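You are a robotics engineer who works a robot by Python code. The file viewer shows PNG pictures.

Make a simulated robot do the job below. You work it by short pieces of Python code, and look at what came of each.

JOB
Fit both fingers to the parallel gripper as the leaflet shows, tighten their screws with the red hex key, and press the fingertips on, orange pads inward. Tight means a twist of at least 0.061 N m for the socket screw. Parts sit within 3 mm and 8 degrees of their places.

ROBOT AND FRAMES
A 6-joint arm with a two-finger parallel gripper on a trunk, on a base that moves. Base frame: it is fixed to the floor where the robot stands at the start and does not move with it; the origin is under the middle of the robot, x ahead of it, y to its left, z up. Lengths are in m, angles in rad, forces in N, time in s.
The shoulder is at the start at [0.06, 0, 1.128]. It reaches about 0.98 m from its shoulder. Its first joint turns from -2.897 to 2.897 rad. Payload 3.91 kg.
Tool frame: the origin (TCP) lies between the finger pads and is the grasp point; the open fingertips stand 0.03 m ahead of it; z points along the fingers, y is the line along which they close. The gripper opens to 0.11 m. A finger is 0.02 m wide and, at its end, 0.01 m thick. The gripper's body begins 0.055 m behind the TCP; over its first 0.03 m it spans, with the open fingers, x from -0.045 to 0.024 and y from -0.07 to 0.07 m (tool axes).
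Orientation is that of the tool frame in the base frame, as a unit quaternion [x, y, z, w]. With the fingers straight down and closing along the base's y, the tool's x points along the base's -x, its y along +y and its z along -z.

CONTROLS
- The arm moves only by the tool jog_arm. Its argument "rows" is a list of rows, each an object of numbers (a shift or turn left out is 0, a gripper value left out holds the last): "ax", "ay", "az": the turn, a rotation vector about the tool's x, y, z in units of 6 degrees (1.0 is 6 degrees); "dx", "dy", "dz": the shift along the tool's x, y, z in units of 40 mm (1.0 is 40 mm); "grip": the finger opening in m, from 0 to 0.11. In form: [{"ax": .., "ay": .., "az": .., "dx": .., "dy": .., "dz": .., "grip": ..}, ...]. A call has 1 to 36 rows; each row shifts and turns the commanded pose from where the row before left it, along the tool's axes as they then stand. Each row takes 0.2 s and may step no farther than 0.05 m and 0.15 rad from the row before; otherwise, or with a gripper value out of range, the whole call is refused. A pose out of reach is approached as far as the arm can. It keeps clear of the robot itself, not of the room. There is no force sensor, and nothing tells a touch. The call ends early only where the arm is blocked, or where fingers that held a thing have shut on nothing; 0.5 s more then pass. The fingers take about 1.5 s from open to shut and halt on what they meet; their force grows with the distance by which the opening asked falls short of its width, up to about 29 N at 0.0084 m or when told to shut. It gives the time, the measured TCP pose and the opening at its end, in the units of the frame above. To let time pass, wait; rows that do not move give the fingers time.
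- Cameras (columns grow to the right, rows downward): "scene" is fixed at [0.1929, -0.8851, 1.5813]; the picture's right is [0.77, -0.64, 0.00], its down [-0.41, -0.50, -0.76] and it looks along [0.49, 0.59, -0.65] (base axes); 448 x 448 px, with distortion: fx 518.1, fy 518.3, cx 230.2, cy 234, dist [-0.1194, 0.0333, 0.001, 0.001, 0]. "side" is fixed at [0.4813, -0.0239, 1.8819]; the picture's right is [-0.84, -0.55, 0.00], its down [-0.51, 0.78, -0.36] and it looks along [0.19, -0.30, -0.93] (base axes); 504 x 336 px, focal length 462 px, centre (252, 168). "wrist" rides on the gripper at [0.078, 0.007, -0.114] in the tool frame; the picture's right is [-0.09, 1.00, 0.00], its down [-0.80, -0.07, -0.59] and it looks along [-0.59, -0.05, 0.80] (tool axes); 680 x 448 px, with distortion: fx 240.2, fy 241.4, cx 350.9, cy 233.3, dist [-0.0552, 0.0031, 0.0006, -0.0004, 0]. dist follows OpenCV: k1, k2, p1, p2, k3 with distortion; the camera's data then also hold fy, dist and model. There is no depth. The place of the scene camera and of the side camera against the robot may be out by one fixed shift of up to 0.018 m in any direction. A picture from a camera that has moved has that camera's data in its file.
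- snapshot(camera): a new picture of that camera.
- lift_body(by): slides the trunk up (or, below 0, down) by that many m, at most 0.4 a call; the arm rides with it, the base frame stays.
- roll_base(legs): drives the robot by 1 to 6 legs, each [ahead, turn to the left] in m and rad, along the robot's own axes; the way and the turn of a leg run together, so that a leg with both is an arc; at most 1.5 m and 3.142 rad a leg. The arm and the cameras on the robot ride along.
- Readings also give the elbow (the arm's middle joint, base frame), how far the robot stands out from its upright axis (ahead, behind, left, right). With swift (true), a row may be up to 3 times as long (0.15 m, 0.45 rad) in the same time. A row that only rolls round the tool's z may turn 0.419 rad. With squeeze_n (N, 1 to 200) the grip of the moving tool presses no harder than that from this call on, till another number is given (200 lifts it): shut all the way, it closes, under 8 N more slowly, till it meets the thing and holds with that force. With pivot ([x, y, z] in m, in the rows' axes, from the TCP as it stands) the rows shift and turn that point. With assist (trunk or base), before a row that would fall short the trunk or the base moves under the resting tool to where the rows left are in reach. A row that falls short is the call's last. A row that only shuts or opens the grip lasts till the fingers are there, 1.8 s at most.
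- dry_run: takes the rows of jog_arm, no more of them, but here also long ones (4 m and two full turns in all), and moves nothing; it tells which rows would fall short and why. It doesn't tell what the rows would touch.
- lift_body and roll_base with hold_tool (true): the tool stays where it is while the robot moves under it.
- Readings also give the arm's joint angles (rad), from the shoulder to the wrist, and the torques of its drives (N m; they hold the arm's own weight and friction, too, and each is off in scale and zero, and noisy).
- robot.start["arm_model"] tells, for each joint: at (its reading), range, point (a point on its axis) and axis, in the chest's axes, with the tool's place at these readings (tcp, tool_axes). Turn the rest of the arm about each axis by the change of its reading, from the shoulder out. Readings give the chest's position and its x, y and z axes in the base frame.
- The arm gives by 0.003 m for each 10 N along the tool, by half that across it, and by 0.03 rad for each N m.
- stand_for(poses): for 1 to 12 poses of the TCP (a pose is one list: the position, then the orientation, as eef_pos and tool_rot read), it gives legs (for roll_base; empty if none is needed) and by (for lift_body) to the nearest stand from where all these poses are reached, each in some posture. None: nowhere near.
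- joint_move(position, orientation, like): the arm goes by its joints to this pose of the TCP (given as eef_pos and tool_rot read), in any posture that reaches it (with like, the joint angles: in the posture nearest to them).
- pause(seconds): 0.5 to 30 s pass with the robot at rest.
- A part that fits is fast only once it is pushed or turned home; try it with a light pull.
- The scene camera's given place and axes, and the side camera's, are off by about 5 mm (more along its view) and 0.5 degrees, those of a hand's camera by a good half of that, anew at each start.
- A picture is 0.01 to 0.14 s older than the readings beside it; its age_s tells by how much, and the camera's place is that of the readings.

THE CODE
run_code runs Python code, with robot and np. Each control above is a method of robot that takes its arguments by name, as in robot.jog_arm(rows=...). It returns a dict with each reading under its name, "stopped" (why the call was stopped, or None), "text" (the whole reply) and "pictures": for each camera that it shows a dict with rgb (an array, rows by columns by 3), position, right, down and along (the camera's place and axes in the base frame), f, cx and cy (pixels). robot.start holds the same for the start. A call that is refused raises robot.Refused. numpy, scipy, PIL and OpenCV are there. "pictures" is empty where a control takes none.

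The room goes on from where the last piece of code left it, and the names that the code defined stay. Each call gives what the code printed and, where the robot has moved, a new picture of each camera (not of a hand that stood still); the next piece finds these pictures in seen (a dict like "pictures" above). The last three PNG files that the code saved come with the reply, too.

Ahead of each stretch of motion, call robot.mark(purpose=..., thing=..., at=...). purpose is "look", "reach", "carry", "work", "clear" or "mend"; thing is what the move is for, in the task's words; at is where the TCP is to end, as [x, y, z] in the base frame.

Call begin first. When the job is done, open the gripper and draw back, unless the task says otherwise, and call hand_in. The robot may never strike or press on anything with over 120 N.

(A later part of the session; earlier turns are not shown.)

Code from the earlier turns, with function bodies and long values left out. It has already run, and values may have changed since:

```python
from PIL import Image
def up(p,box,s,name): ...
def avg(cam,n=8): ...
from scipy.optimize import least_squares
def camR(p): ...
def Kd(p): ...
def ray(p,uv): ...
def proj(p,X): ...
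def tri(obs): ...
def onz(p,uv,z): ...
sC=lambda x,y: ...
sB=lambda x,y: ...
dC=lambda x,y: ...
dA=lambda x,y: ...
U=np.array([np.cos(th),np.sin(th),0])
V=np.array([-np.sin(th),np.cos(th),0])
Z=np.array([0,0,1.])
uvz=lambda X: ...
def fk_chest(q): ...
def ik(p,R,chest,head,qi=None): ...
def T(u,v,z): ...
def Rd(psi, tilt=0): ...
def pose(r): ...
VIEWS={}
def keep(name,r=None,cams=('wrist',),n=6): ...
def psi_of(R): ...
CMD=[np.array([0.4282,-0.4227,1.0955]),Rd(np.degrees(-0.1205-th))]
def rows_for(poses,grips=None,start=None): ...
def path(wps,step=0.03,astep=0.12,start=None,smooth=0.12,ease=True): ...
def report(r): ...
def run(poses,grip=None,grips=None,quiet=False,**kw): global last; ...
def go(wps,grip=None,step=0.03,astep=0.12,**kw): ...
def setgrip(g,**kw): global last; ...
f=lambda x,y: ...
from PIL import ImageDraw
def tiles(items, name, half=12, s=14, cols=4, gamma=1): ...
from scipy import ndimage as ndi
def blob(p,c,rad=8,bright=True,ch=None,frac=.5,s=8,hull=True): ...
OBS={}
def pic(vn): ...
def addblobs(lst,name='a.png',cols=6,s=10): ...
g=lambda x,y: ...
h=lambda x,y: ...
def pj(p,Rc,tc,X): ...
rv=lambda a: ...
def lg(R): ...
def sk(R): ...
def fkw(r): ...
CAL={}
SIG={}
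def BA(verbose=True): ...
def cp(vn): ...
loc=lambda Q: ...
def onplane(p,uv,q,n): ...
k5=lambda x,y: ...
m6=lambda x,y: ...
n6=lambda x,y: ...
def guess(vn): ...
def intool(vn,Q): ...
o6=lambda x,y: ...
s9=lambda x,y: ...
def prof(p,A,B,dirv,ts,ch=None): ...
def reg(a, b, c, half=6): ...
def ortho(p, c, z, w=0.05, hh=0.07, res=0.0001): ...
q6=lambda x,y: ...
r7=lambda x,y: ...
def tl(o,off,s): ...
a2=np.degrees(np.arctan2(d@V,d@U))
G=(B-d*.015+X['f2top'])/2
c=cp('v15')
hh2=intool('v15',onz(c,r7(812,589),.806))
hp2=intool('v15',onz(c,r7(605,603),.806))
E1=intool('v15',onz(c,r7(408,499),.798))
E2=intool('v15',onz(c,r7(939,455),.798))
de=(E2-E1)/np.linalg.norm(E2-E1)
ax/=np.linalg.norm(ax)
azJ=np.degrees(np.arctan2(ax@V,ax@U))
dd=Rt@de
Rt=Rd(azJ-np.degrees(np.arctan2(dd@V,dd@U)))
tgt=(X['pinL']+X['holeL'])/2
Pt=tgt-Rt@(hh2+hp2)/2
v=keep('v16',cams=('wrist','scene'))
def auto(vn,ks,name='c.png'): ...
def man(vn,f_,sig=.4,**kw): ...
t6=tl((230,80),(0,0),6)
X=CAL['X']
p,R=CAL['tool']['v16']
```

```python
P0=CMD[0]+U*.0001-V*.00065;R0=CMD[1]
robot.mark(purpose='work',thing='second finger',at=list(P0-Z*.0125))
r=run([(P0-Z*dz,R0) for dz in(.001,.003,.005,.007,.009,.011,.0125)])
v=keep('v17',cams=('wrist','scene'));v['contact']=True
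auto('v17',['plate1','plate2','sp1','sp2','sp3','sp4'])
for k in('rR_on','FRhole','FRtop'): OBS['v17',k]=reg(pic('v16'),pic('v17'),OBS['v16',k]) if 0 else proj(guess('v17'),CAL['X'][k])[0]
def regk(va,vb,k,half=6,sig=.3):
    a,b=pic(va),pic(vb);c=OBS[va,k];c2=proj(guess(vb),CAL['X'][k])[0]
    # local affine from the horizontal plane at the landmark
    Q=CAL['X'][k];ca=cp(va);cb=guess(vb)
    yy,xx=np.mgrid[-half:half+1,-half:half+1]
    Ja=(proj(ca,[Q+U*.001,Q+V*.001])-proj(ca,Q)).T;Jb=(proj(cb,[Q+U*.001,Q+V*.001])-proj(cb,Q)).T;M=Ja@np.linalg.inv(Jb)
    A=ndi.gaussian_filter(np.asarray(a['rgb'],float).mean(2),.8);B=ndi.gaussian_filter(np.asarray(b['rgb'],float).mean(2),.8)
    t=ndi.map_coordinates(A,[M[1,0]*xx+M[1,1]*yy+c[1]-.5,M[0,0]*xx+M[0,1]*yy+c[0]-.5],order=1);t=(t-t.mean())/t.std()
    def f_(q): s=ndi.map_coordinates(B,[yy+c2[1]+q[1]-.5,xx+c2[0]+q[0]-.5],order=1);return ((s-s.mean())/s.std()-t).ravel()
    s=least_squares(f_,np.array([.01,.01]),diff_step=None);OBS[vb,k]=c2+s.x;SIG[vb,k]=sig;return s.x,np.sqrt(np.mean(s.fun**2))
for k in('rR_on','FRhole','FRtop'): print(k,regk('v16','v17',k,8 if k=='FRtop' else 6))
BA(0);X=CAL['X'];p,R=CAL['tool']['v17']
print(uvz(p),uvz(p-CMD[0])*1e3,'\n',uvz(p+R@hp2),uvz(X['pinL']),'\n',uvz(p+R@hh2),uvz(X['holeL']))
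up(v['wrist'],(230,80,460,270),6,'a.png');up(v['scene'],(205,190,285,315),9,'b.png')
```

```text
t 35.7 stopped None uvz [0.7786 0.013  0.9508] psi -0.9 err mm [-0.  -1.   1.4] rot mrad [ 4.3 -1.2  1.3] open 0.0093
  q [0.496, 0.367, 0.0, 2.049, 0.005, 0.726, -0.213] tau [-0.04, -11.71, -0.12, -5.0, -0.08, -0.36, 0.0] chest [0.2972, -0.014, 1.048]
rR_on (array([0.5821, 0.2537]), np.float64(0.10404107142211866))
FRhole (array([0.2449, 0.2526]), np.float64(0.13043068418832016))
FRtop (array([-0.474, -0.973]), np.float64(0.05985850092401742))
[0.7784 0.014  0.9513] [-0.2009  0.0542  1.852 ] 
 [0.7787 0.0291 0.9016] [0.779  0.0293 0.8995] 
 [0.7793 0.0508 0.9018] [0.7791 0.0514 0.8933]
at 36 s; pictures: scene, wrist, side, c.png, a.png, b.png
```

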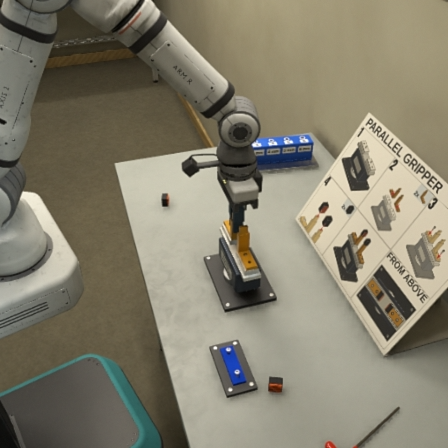

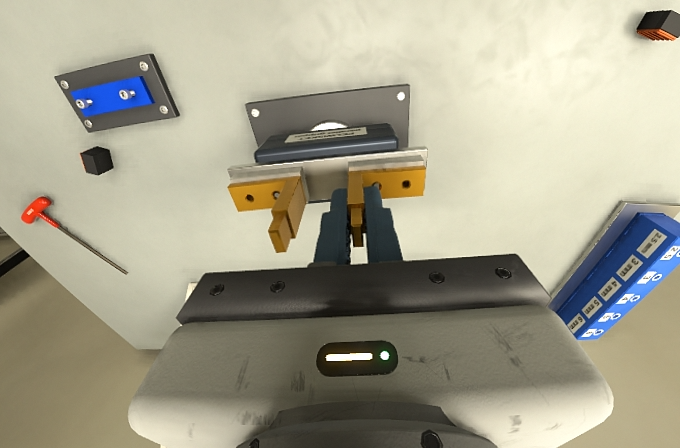

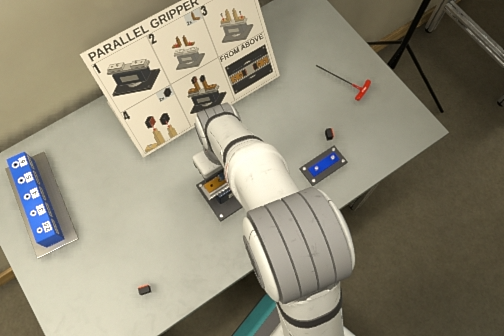

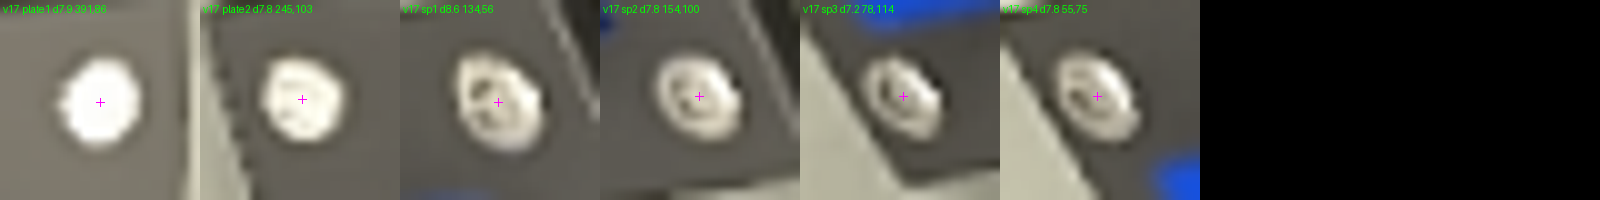

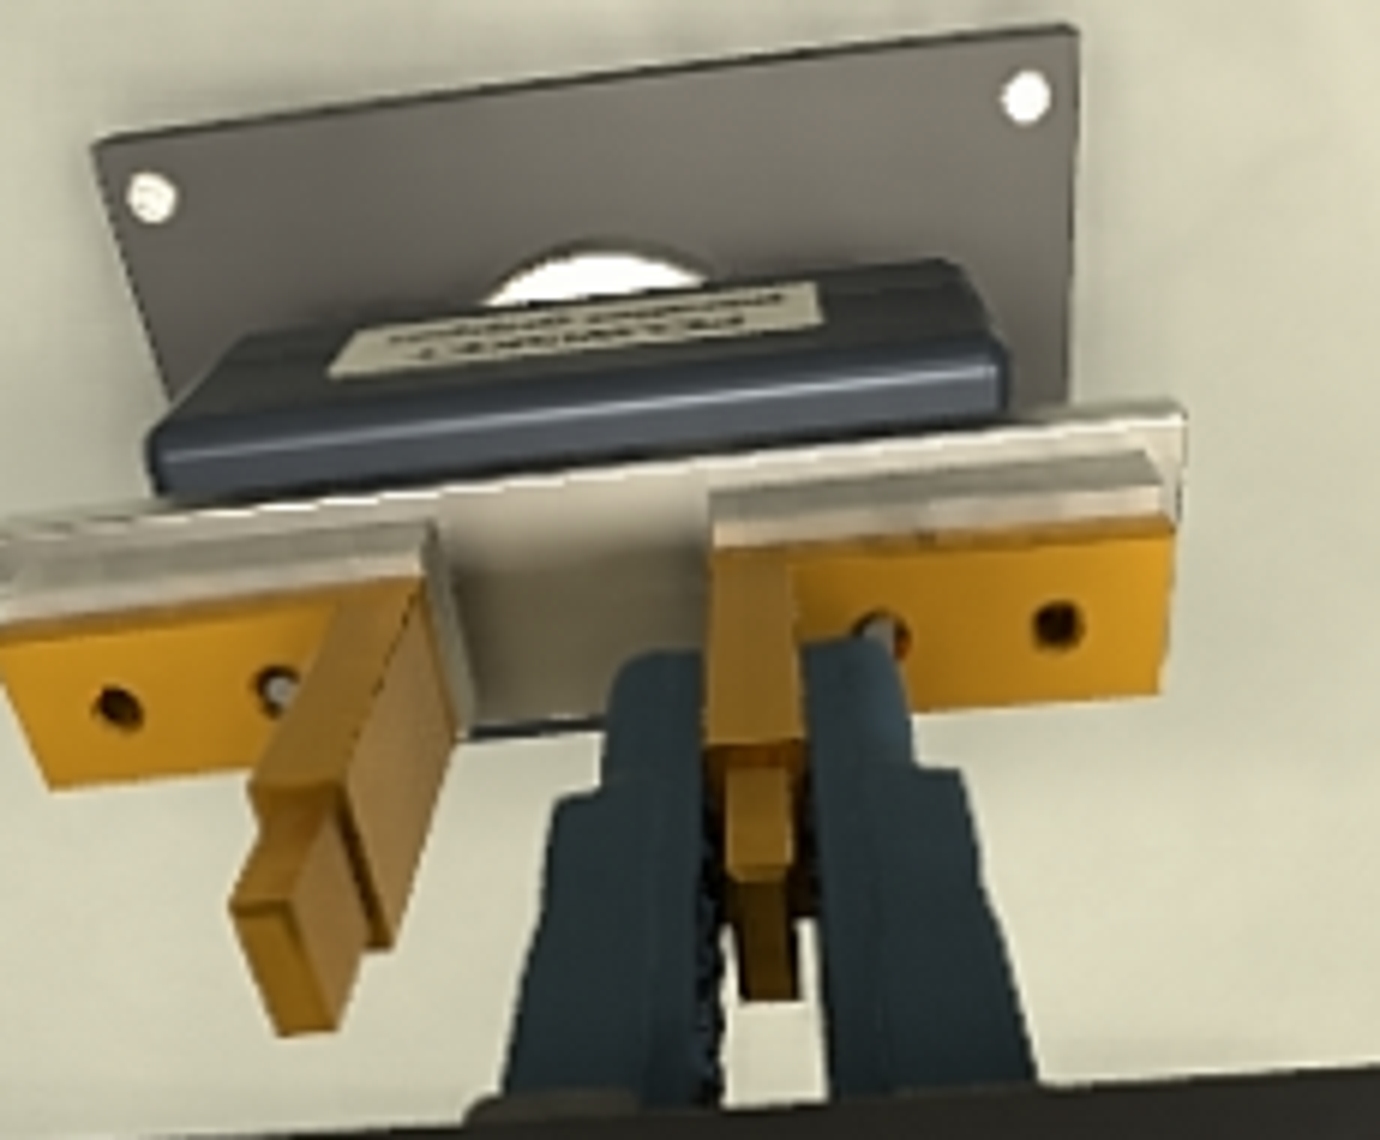

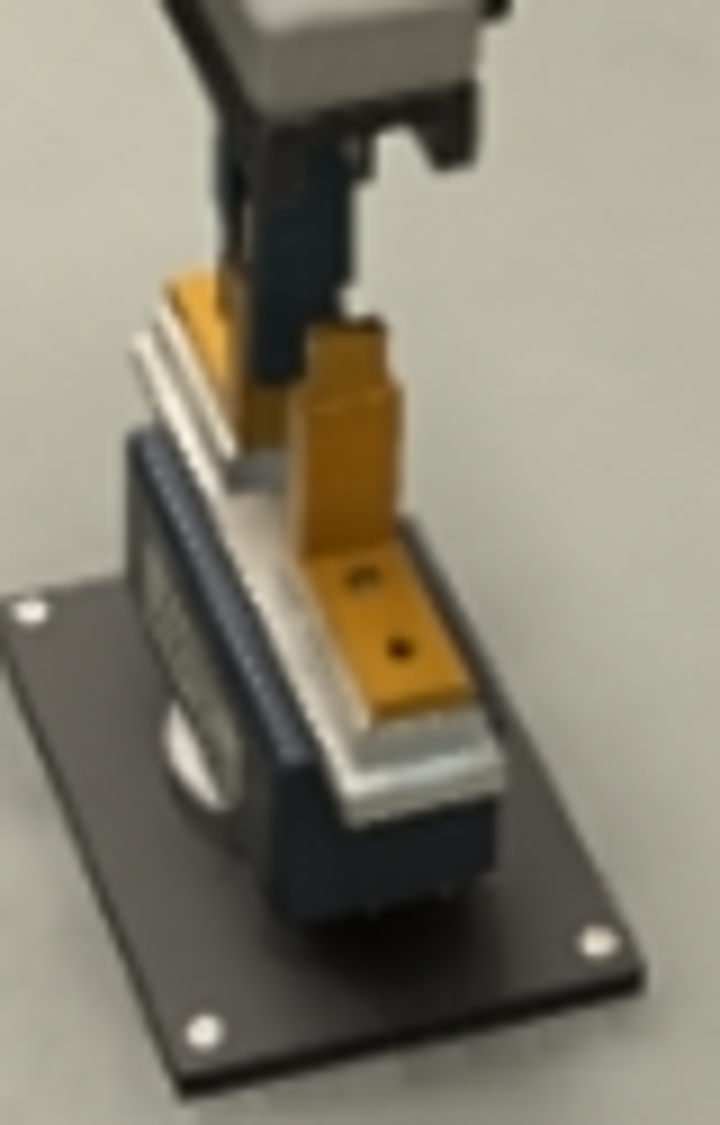

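```python
u6=tl((10,40),(0,0),6)
man('v16',u6,.3,s1top=(718,320),s2top=(463,374));man('v1',g,.3,s1top=(876,693),s2top=(546,435))
OBS['v17','FLhole']=t6(1058,625)
BA(0);X=CAL['X'];print(uvz(X['s1top']),uvz(X['s2top']))
print('blue',uvz(tri([(cp('v16'),u6(407,302)),(cp('v1'),g(525,268))])[0]),'plate',uvz(tri([(cp('v16'),u6(503,542)),(cp('v1'),g(333,444))])[0]))
robot.mark(purpose='clear',thing='second finger',at=list(P0+Z*.04))
run([(P0-Z*.0095,R0)],quiet=True);setgrip(.024)
G=X['s1top']+Z*.045
robot.mark(purpose='reach',thing='first screw',at=list(X['s1top']+Z*.025))
top=P0.copy();top[2]=1.003
ps=path([(top,R0)],step=.02)[:-1]
ps+=path([(top+Z*.008-U*.03-V*.03,Rd(8)),(G+Z*.06+V*.015,Rd(40)),(G,Rd(45))],start=ps[-1])
r=run(ps,grip=.026)
v=keep('v18',cams=('wrist','scene','side'))
up(v['wrist'],(260,90,460,270),7,'a.png');up(v['scene'],(205,190,285,315),9,'b.png')
```

```text
[ 0.697  -0.1923  0.8228] [ 0.6966 -0.2425  0.8223]
blue [ 0.6843 -0.2571  0.8106] plate [ 0.7236 -0.2723  0.8054]
t 36.9 stopped None uvz [0.7788 0.013  0.9506] psi -0.9 err mm [ 0.2 -0.9 -1.8] rot mrad [ 4.3 -1.2  1.3] open 0.0241
  q [0.496, 0.367, 0.0, 2.049, 0.005, 0.728, -0.213] tau [0.4, -15.9, -0.2, -6.95, 0.08, 0.01, -0.06] chest [0.2976, -0.0142, 1.0478]
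t 40.6 stopped None uvz [ 0.6969 -0.1941  0.867 ] psi 44.9 err mm [-0.1 -1.7 -0.8] rot mrad [ 1.7  1.1 -1.2] open 0.0271
  q [0.977, 0.564, 0.0, 2.021, 0.002, 0.557, -1.497] tau [0.46, -18.28, 0.26, -5.96, -0.04, -0.11, -0.03] chest [0.2974, -0.014, 1.0478]
at 41 s; pictures: scene, wrist, side, a.png, b.png
```

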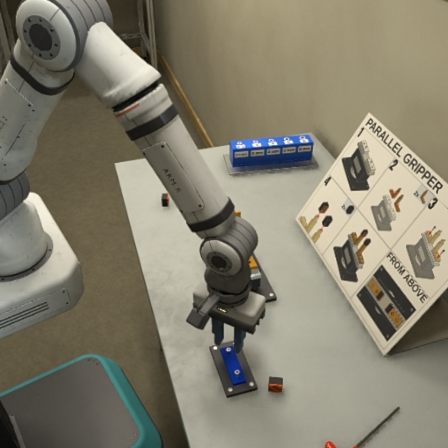

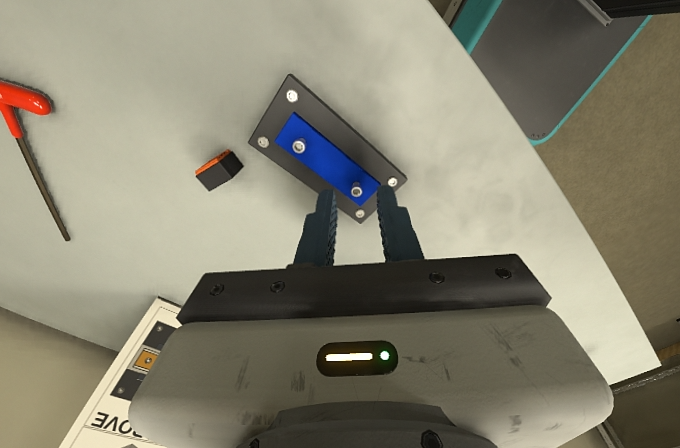

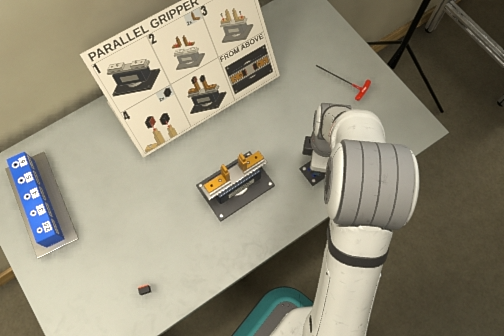

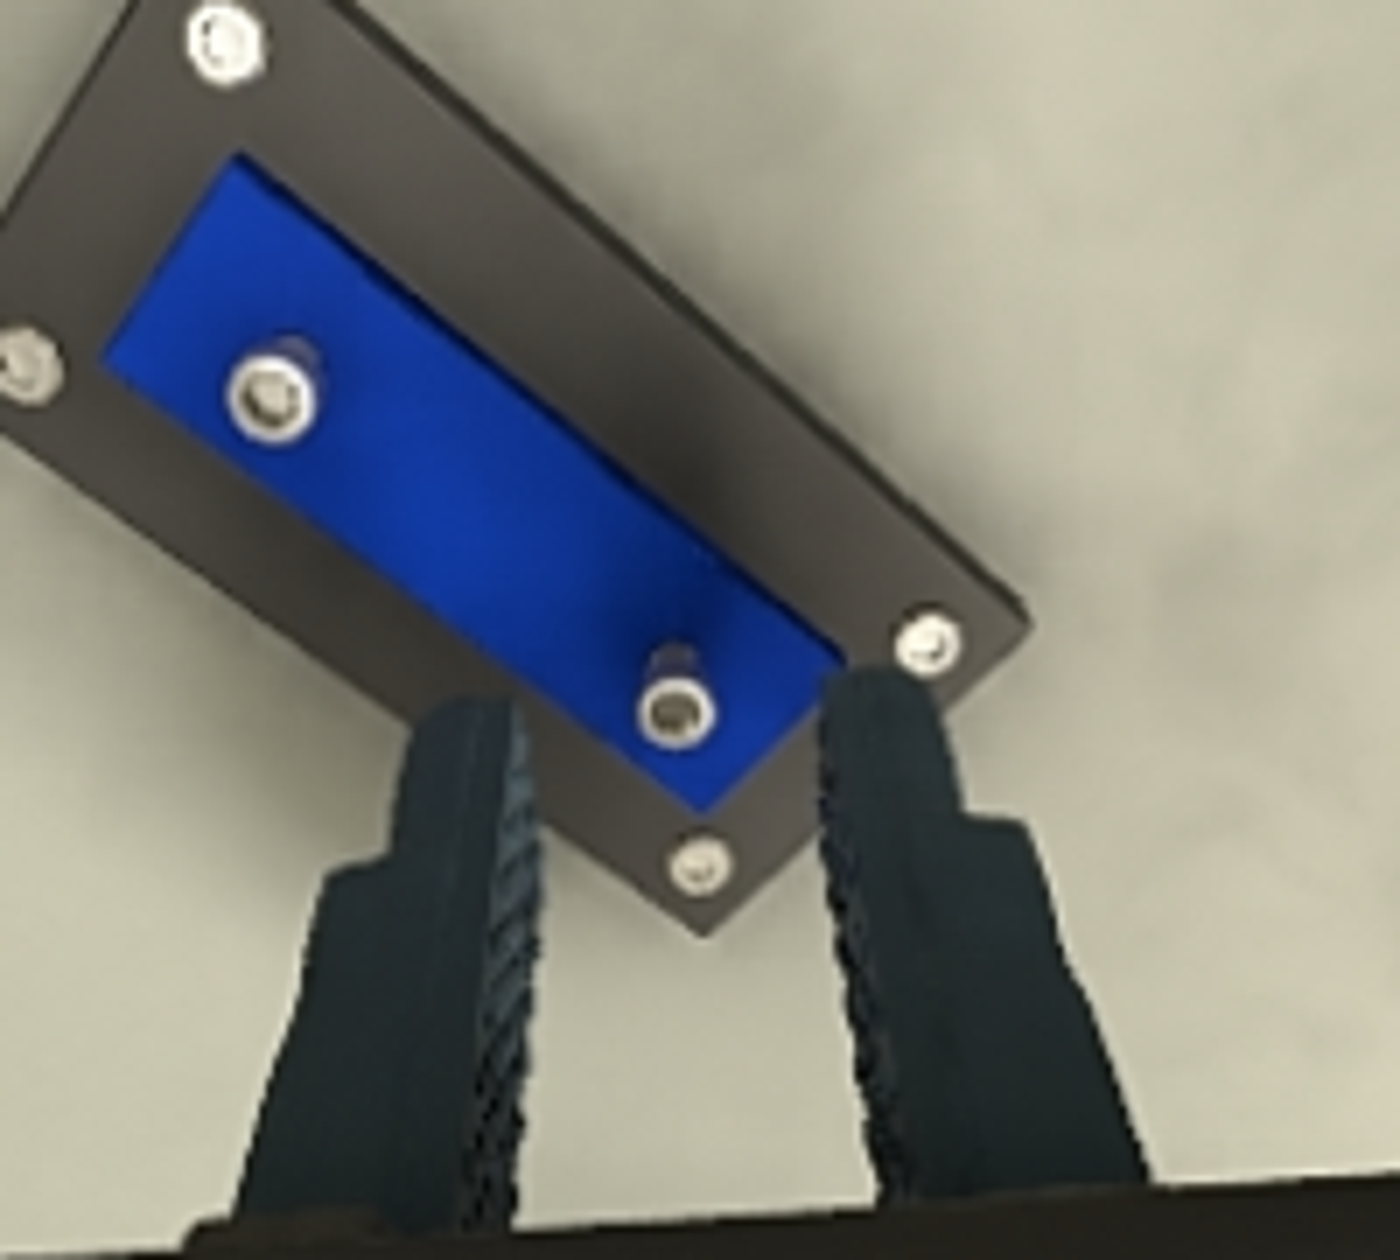

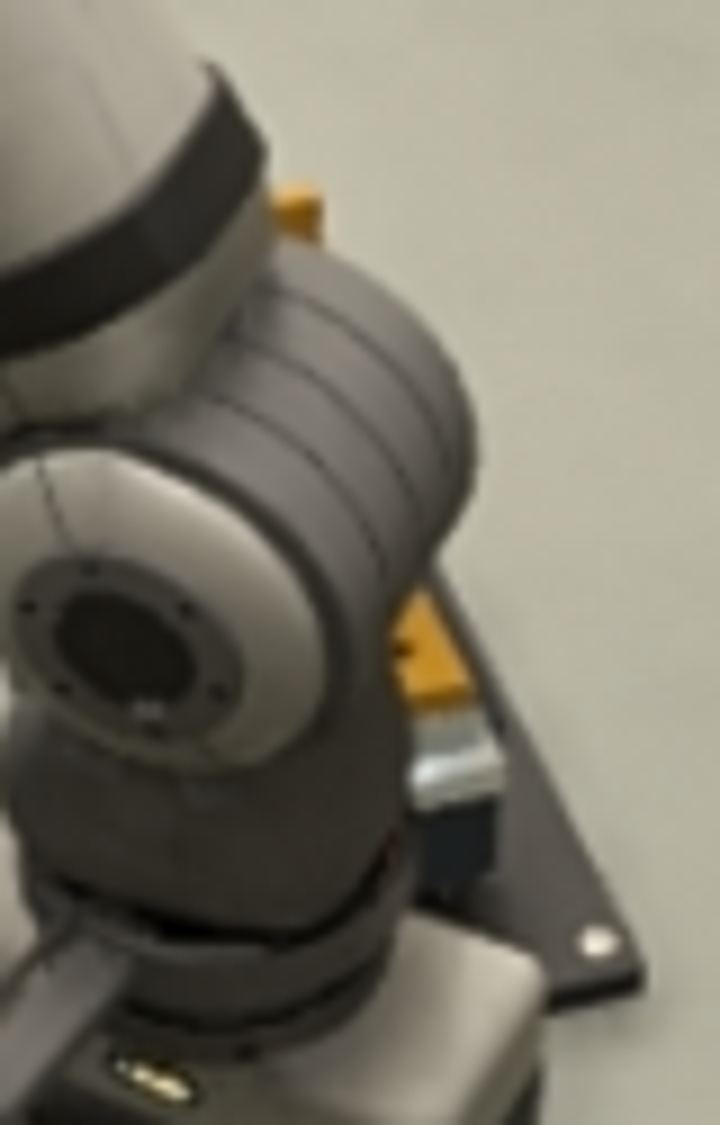

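```python
w7=tl((260,90),(0,0),7)
auto('v18',['sp1','sp2','sp3','sp4']);man('v18',w7,.2,s1top=(676,713),s2top=(271,400))
BA(0);X=CAL['X'];print(uvz(X['s1top']),uvz(X['s2top']));p,R=CAL['tool']['v18'];err=p-CMD[0];print(uvz(err)*1e3)
c=cp('v18');print('head dia',np.linalg.norm(onz(c,w7(636,714),.8226)-onz(c,w7(717,711),.8226)))
G=X['s1top']+Z*(.03-.0055)-err*np.array([.7,.7,1])
r=go([(G,Rd(45))],grip=.02,step=.008)
v=keep('v19',cams=('wrist','scene'))
up(v['wrist'],(260,90,460,270),7,'a.png')
```

```text
[ 0.697  -0.1924  0.8226] [ 0.6966 -0.2423  0.8226]
[-0.4258 -0.6306 -0.8887]
head dia 0.00838938735891713
t 41.9 stopped None uvz [ 0.6971 -0.1936  0.8473] psi 44.9 err mm [-0.1 -1.6 -0.7] rot mrad [ 1.7  1.1 -1.2] open 0.02
  q [0.976, 0.604, 0.0, 2.025, 0.0, 0.511, -1.496] tau [0.28, -18.88, -0.11, -5.06, 0.13, -0.11, -0.07] chest [0.2975, -0.0143, 1.0478]
at 42 s; pictures: scene, wrist, side, c.png, a.png
```

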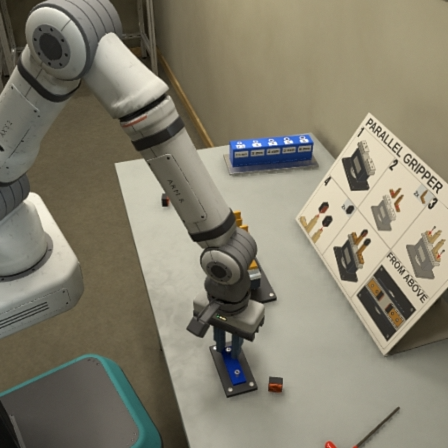

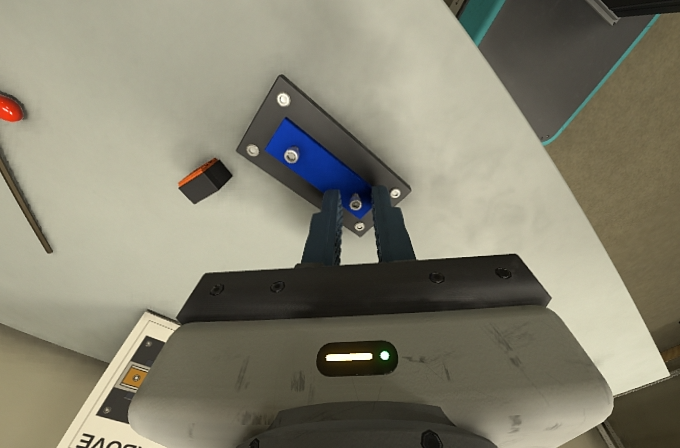

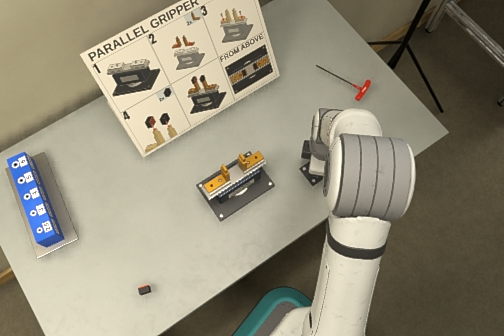

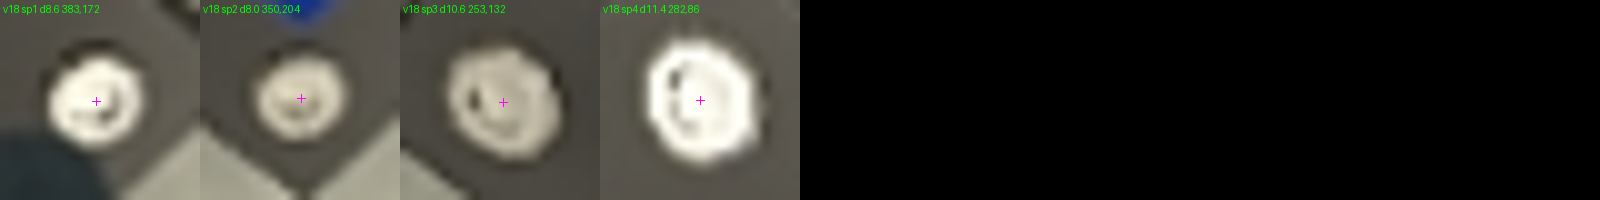

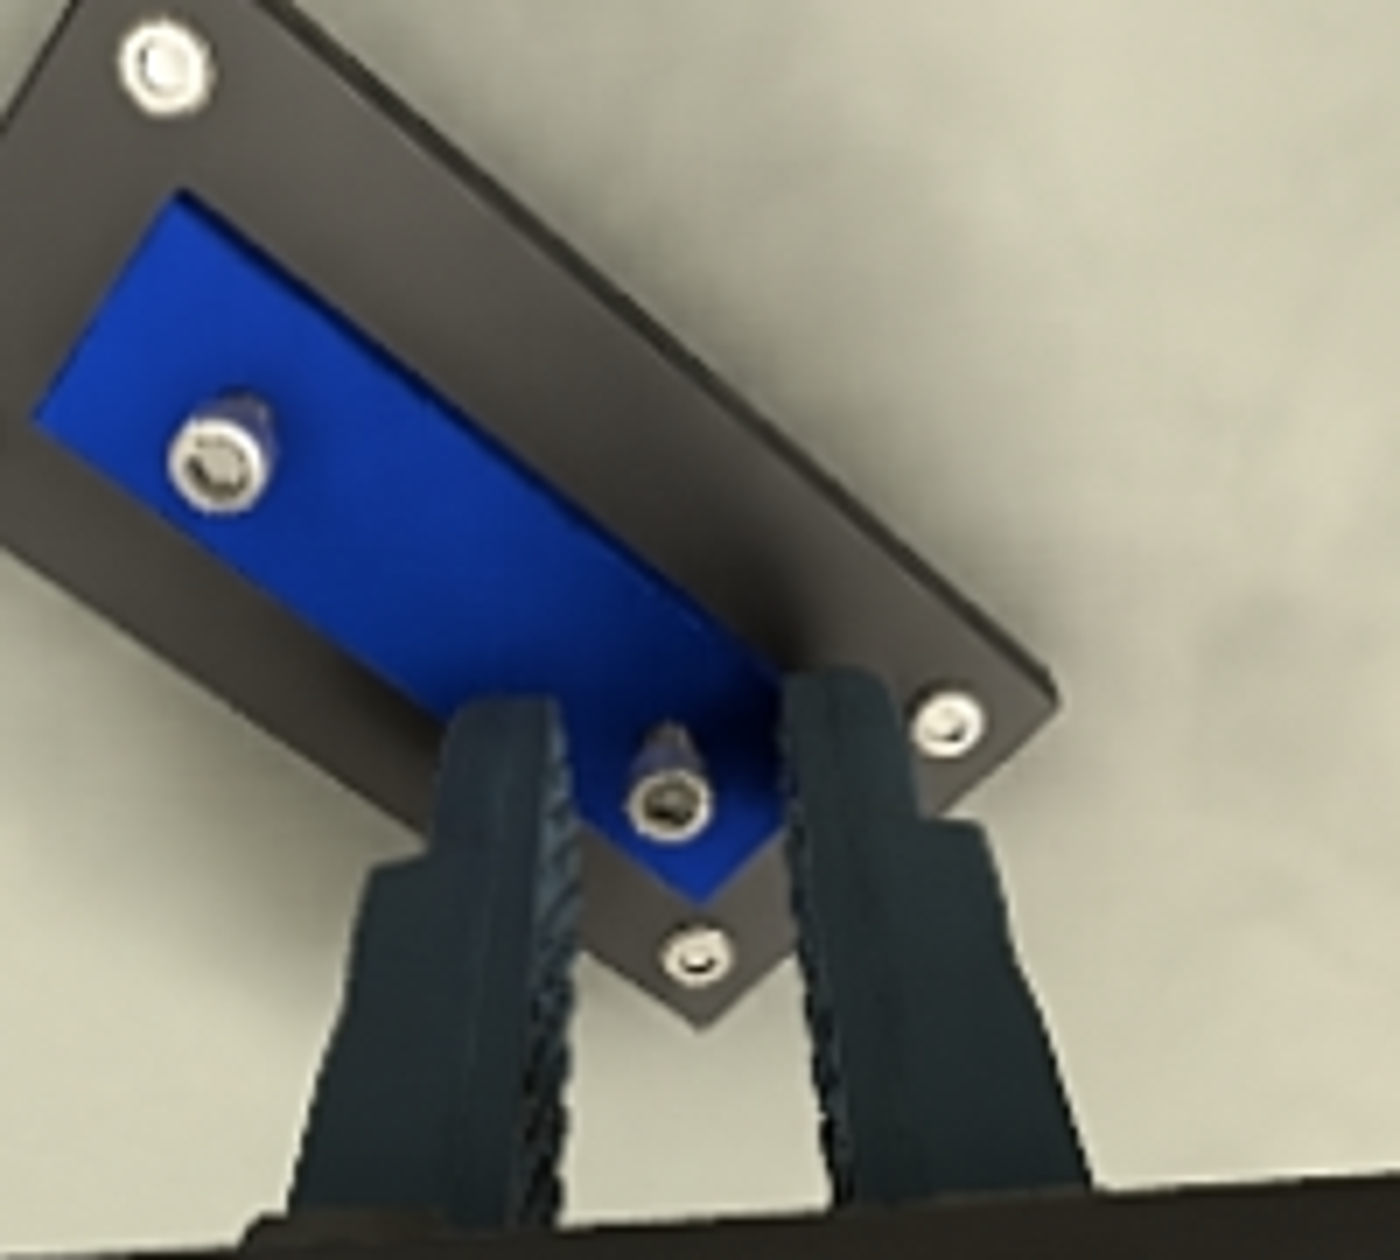

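```python
auto('v19',['sp1','sp2','sp3','sp4']);man('v19',w7,.2,s1top=(669,803),s2top=(217,465))
BA(0);X=CAL['X'];hs=intool('v19',X['s1top']);print(hs*1e3)
if abs(hs[1])>.0004: run([(CMD[0]+CMD[1]@np.array([hs[0],hs[1],0]),CMD[1])])
r=setgrip(0.0,squeeze_n=18)
v=keep('v20',cams=('wrist','scene'))
up(v['wrist'],(320,170,400,240),16,'a.png')
```

```text
[-0.0878 -0.7983 24.7822]
t 42.5 stopped None uvz [ 0.6982 -0.1928  0.8464] psi 44.9 err mm [ 0.3 -0.3 -1.6] rot mrad [ 1.7  1.1 -1.2] open 0.02
  q [0.976, 0.606, 0.0, 2.023, 0.0, 0.513, -1.494] tau [-0.05, -18.31, -0.17, -5.62, 0.04, 0.0, -0.05] chest [0.2976, -0.0143, 1.0478]
t 43.4 stopped None uvz [ 0.6975 -0.1943  0.8468] psi 44.9 err mm [-0.3 -1.9 -1.2] rot mrad [ 1.7  1.1 -1.2] open 0.0072
  q [0.974, 0.606, 0.0, 2.021, 0.0, 0.515, -1.494] tau [0.03, -19.05, 0.18, -5.43, 0.01, -0.02, -0.02] chest [0.2975, -0.0143, 1.0478]
at 43 s; pictures: scene, wrist, side, c.png, a.png
```

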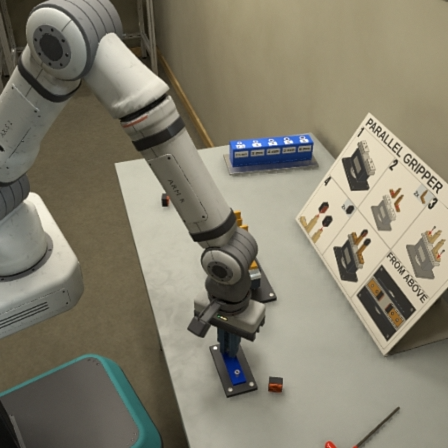

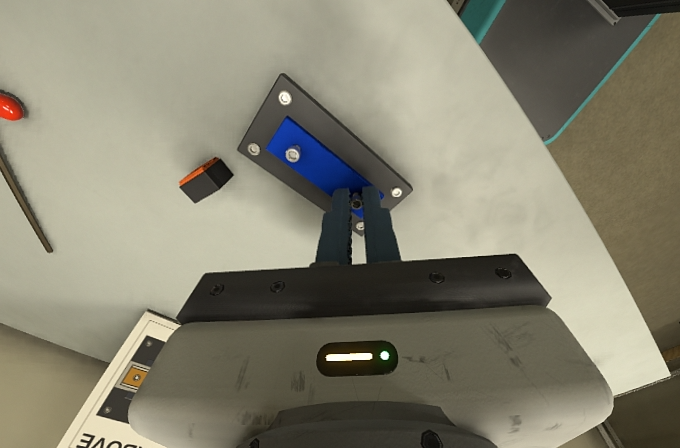

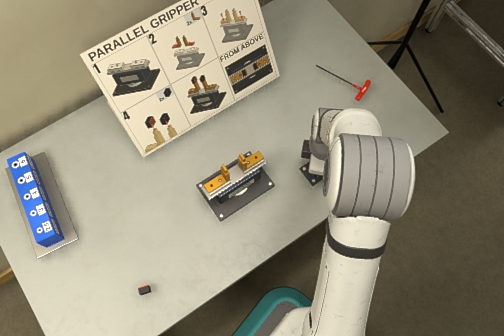

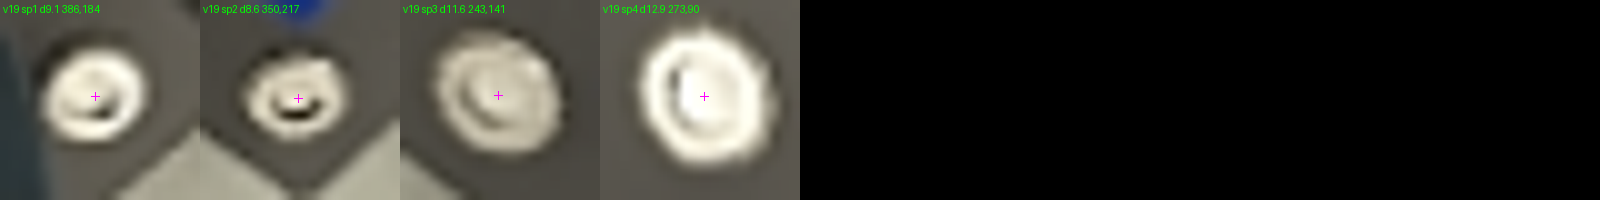

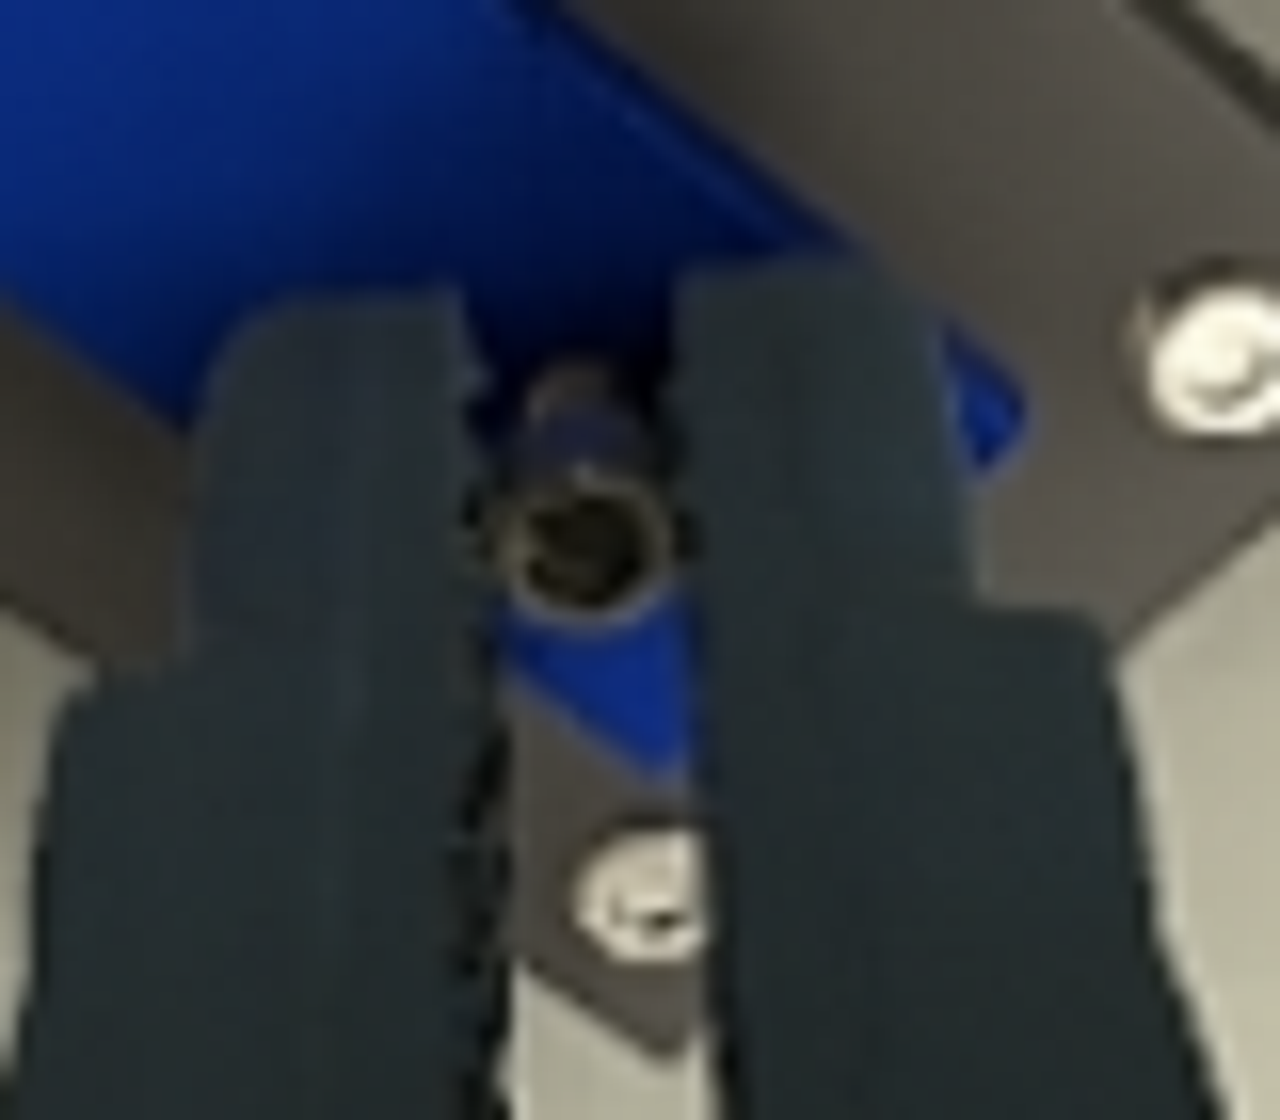

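```python
x16=tl((320,170),(0,0),16)
auto('v20',['sp1','sp3','sp4']);print(regk('v19','v20','s2top'));VIEWS['v20']['contact']=True
BA(0);X=CAL['X'];hs=intool('v20',onz(cp('v20'),x16(583,548),.8226));print(hs*1e3,intool('v20',X['s1top'])*1e3)
HR=(X['FRhole']+X['holeR'])/2;HR[2]=.9014
Rt=Rd(85);Pt=HR-Rt@(hs+[0,0,.017])
robot.mark(purpose='carry',thing='first screw',at=list(Pt-Z*.008))
ps=[(CMD[0]+Z*dz,CMD[1]) for dz in(.003,.008,.016)]
ps+=path([(CMD[0]+Z*.08+V*.015+U*.012,Rd(58)),(Pt+Z*.04-V*.035-U*.02,Rd(78)),(Pt+Z*.028,Rt),(Pt+Z*.011,Rt)],step=.025,start=ps[-1])
r=run(ps)
v=keep('v21',cams=('wrist','scene'))
up(v['wrist'],(300,140,420,250),11,'a.png');up(v['scene'],(215,205,285,290),14,'b.png')
```

```text
(array([-1.568 , -0.6446]), np.float64(0.4473329339652945))
[ 0.5689 -0.2135 24.3669] [ 0.5303  0.1983 24.7012]
t 46.8 stopped None uvz [ 0.7782 -0.069   0.9524] psi 85.0 err mm [ 0.3 -1.3 -1.4] rot mrad [ 1.2  1.6 -0.5] open 0.0073
  q [0.663, 0.412, 0.0, 1.97, 0.0, 0.763, -1.878] tau [-0.56, -16.03, 0.12, -6.92, 0.04, -0.12, -0.04] chest [0.2976, -0.0143, 1.0478]
at 47 s; pictures: scene, wrist, side, c.png, a.png, b.png
```

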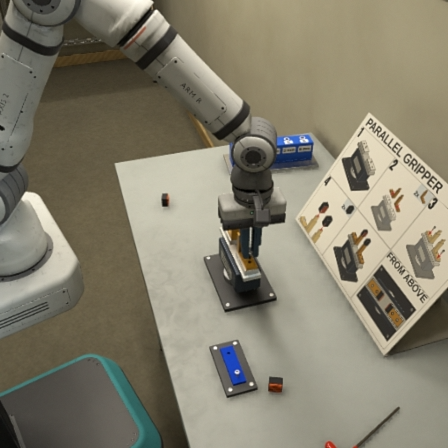

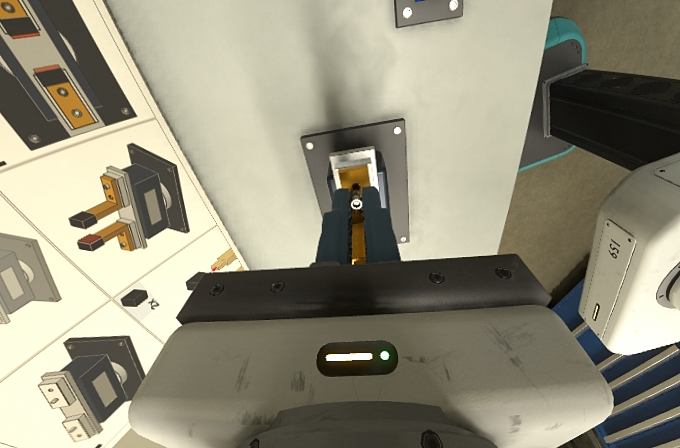

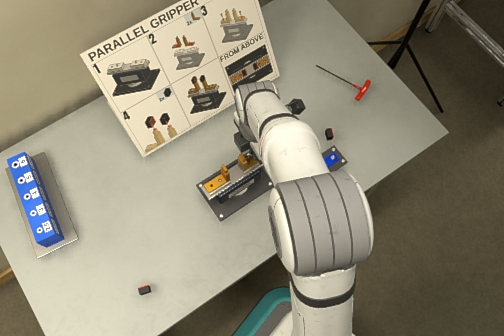

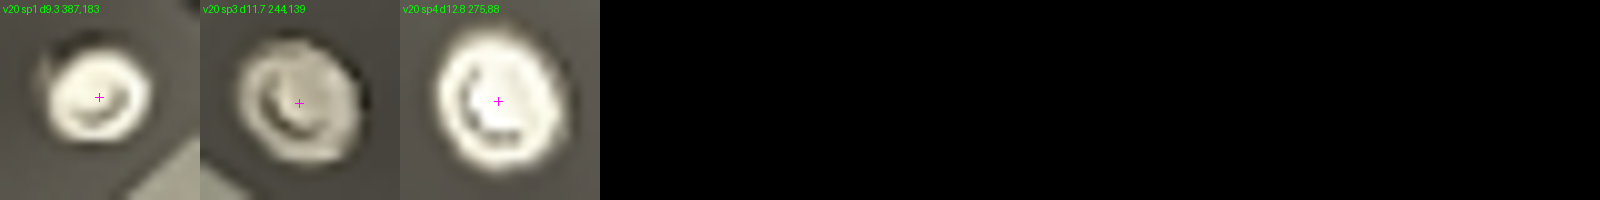

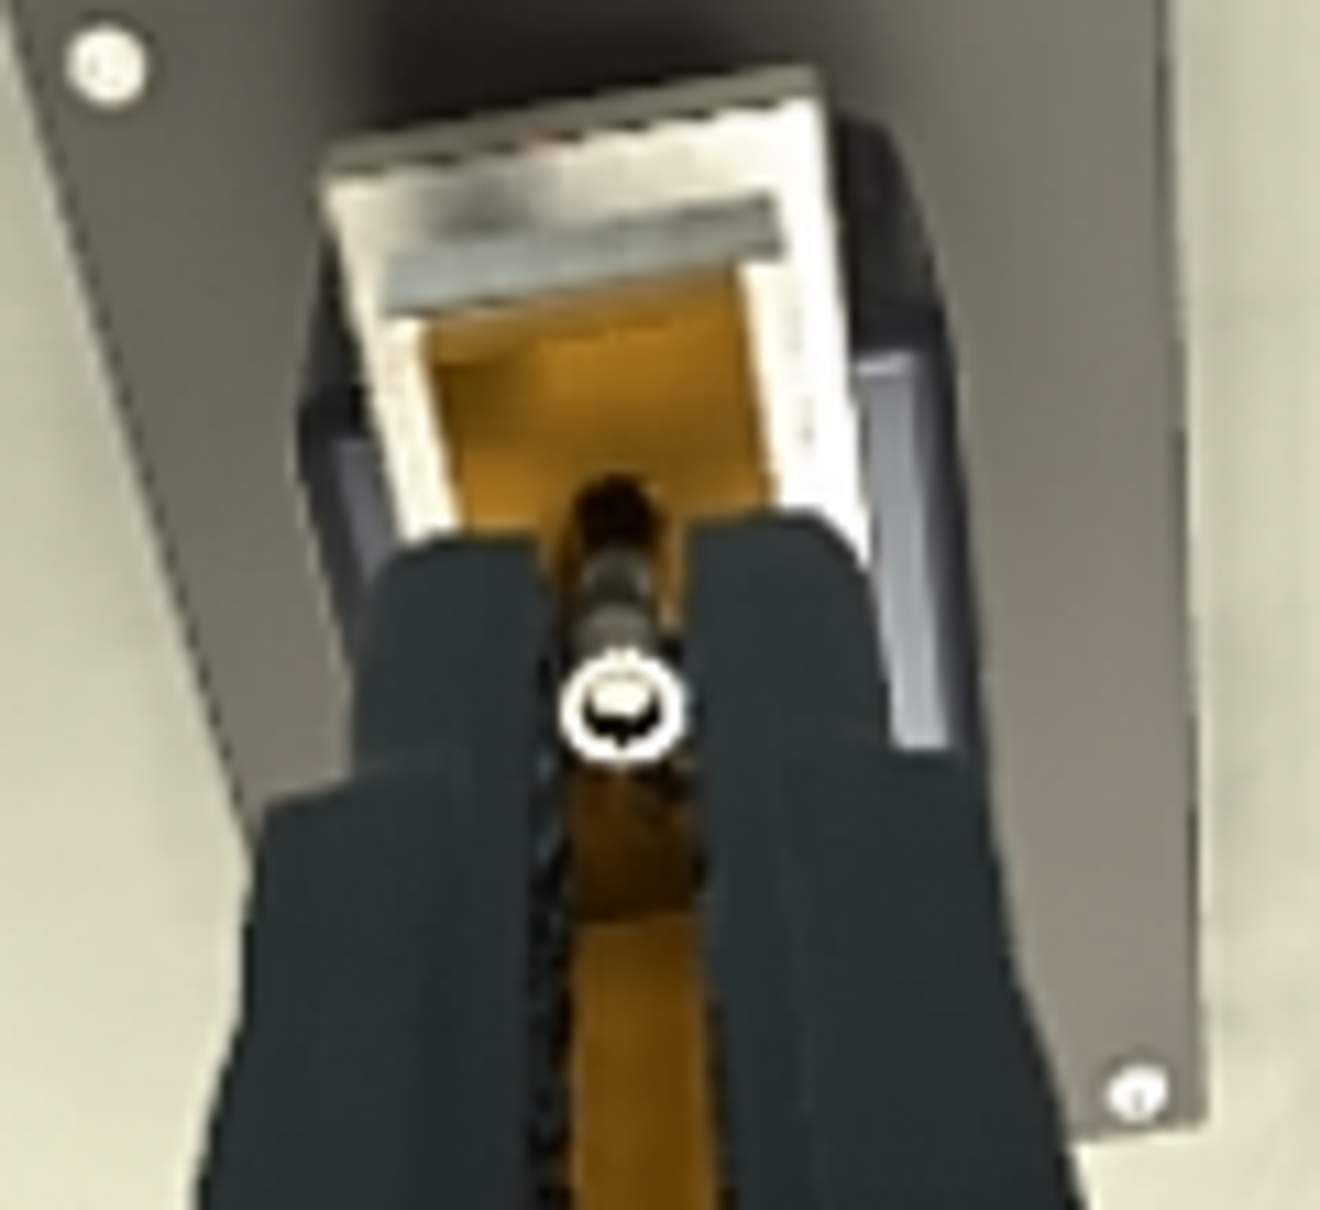

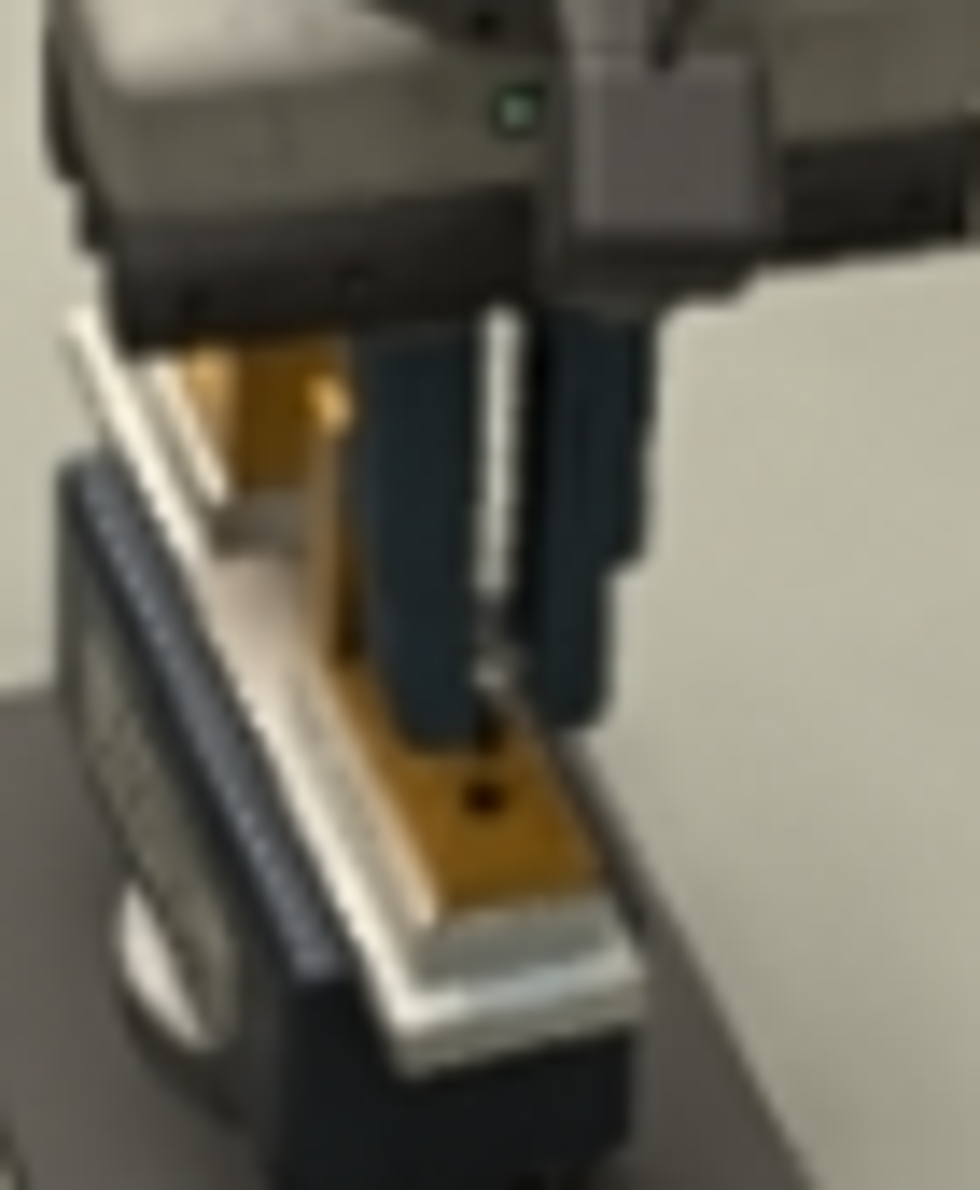

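```python
y11=tl((300,140),(0,0),11)
del OBS['v20','s2top']
auto('v21',['plate1','plate2','plate3']);man('v21',y11,.35,rR_on=(822,95),rR_of=(319,179),jR_on=(786,254),jR_of=(386,319),FRhole=(616,517))
BA(0);X=CAL['X'];p,R=CAL['tool']['v21'];print(uvz(p-CMD[0])*1e3)
tipS=hs+[0,0,.017]
print(uvz(p+R@tipS),uvz(X['FRhole']),uvz(X['holeR']))
def overlay(p,box,s,name,curves,gamma=1):
    a=255*(np.clip(p['rgb'],0,255)/255.)**gamma
    im=Image.fromarray(a.astype(np.uint8)).crop(box);im=im.resize((im.width*s,im.height*s),Image.BICUBIC);d=ImageDraw.Draw(im)
    for i,Q in enumerate(curves):
        uv=(proj(p,Q)-box[:2])*s;d.line([tuple(x) for x in uv],fill=[(255,0,255),(0,255,0),(0,255,255)][i%3])
    im.save(name)
def circ(c,r_,R=np.eye(3),n=37,a0=0): t=np.linspace(0,2*np.pi,n)+a0;return c+np.c_[np.cos(t)*r_,np.sin(t)*r_,0*t]@R.T
def sc(vn,c='scene'): q=cp(c);q['rgb']=VIEWS[vn][c]['rgb'];return q
cur=[circ(p+R@hs,.00425),circ(p+R@tipS,.0025),circ(X['FRhole'],.0033)]
overlay(cp('v21'),(335,175,380,220),24,'a.png',cur,.6);overlay(sc('v21'),(235,240,265,275),30,'b.png',cur,.6)
```

```text
[ 0.1405 -0.7853 -1.5179]
[ 0.7781 -0.0691  0.9109] [ 0.7782 -0.0683  0.9011] [ 0.7781 -0.0684  0.8937]
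at 47 s; pictures: c.png, a.png, b.png
```

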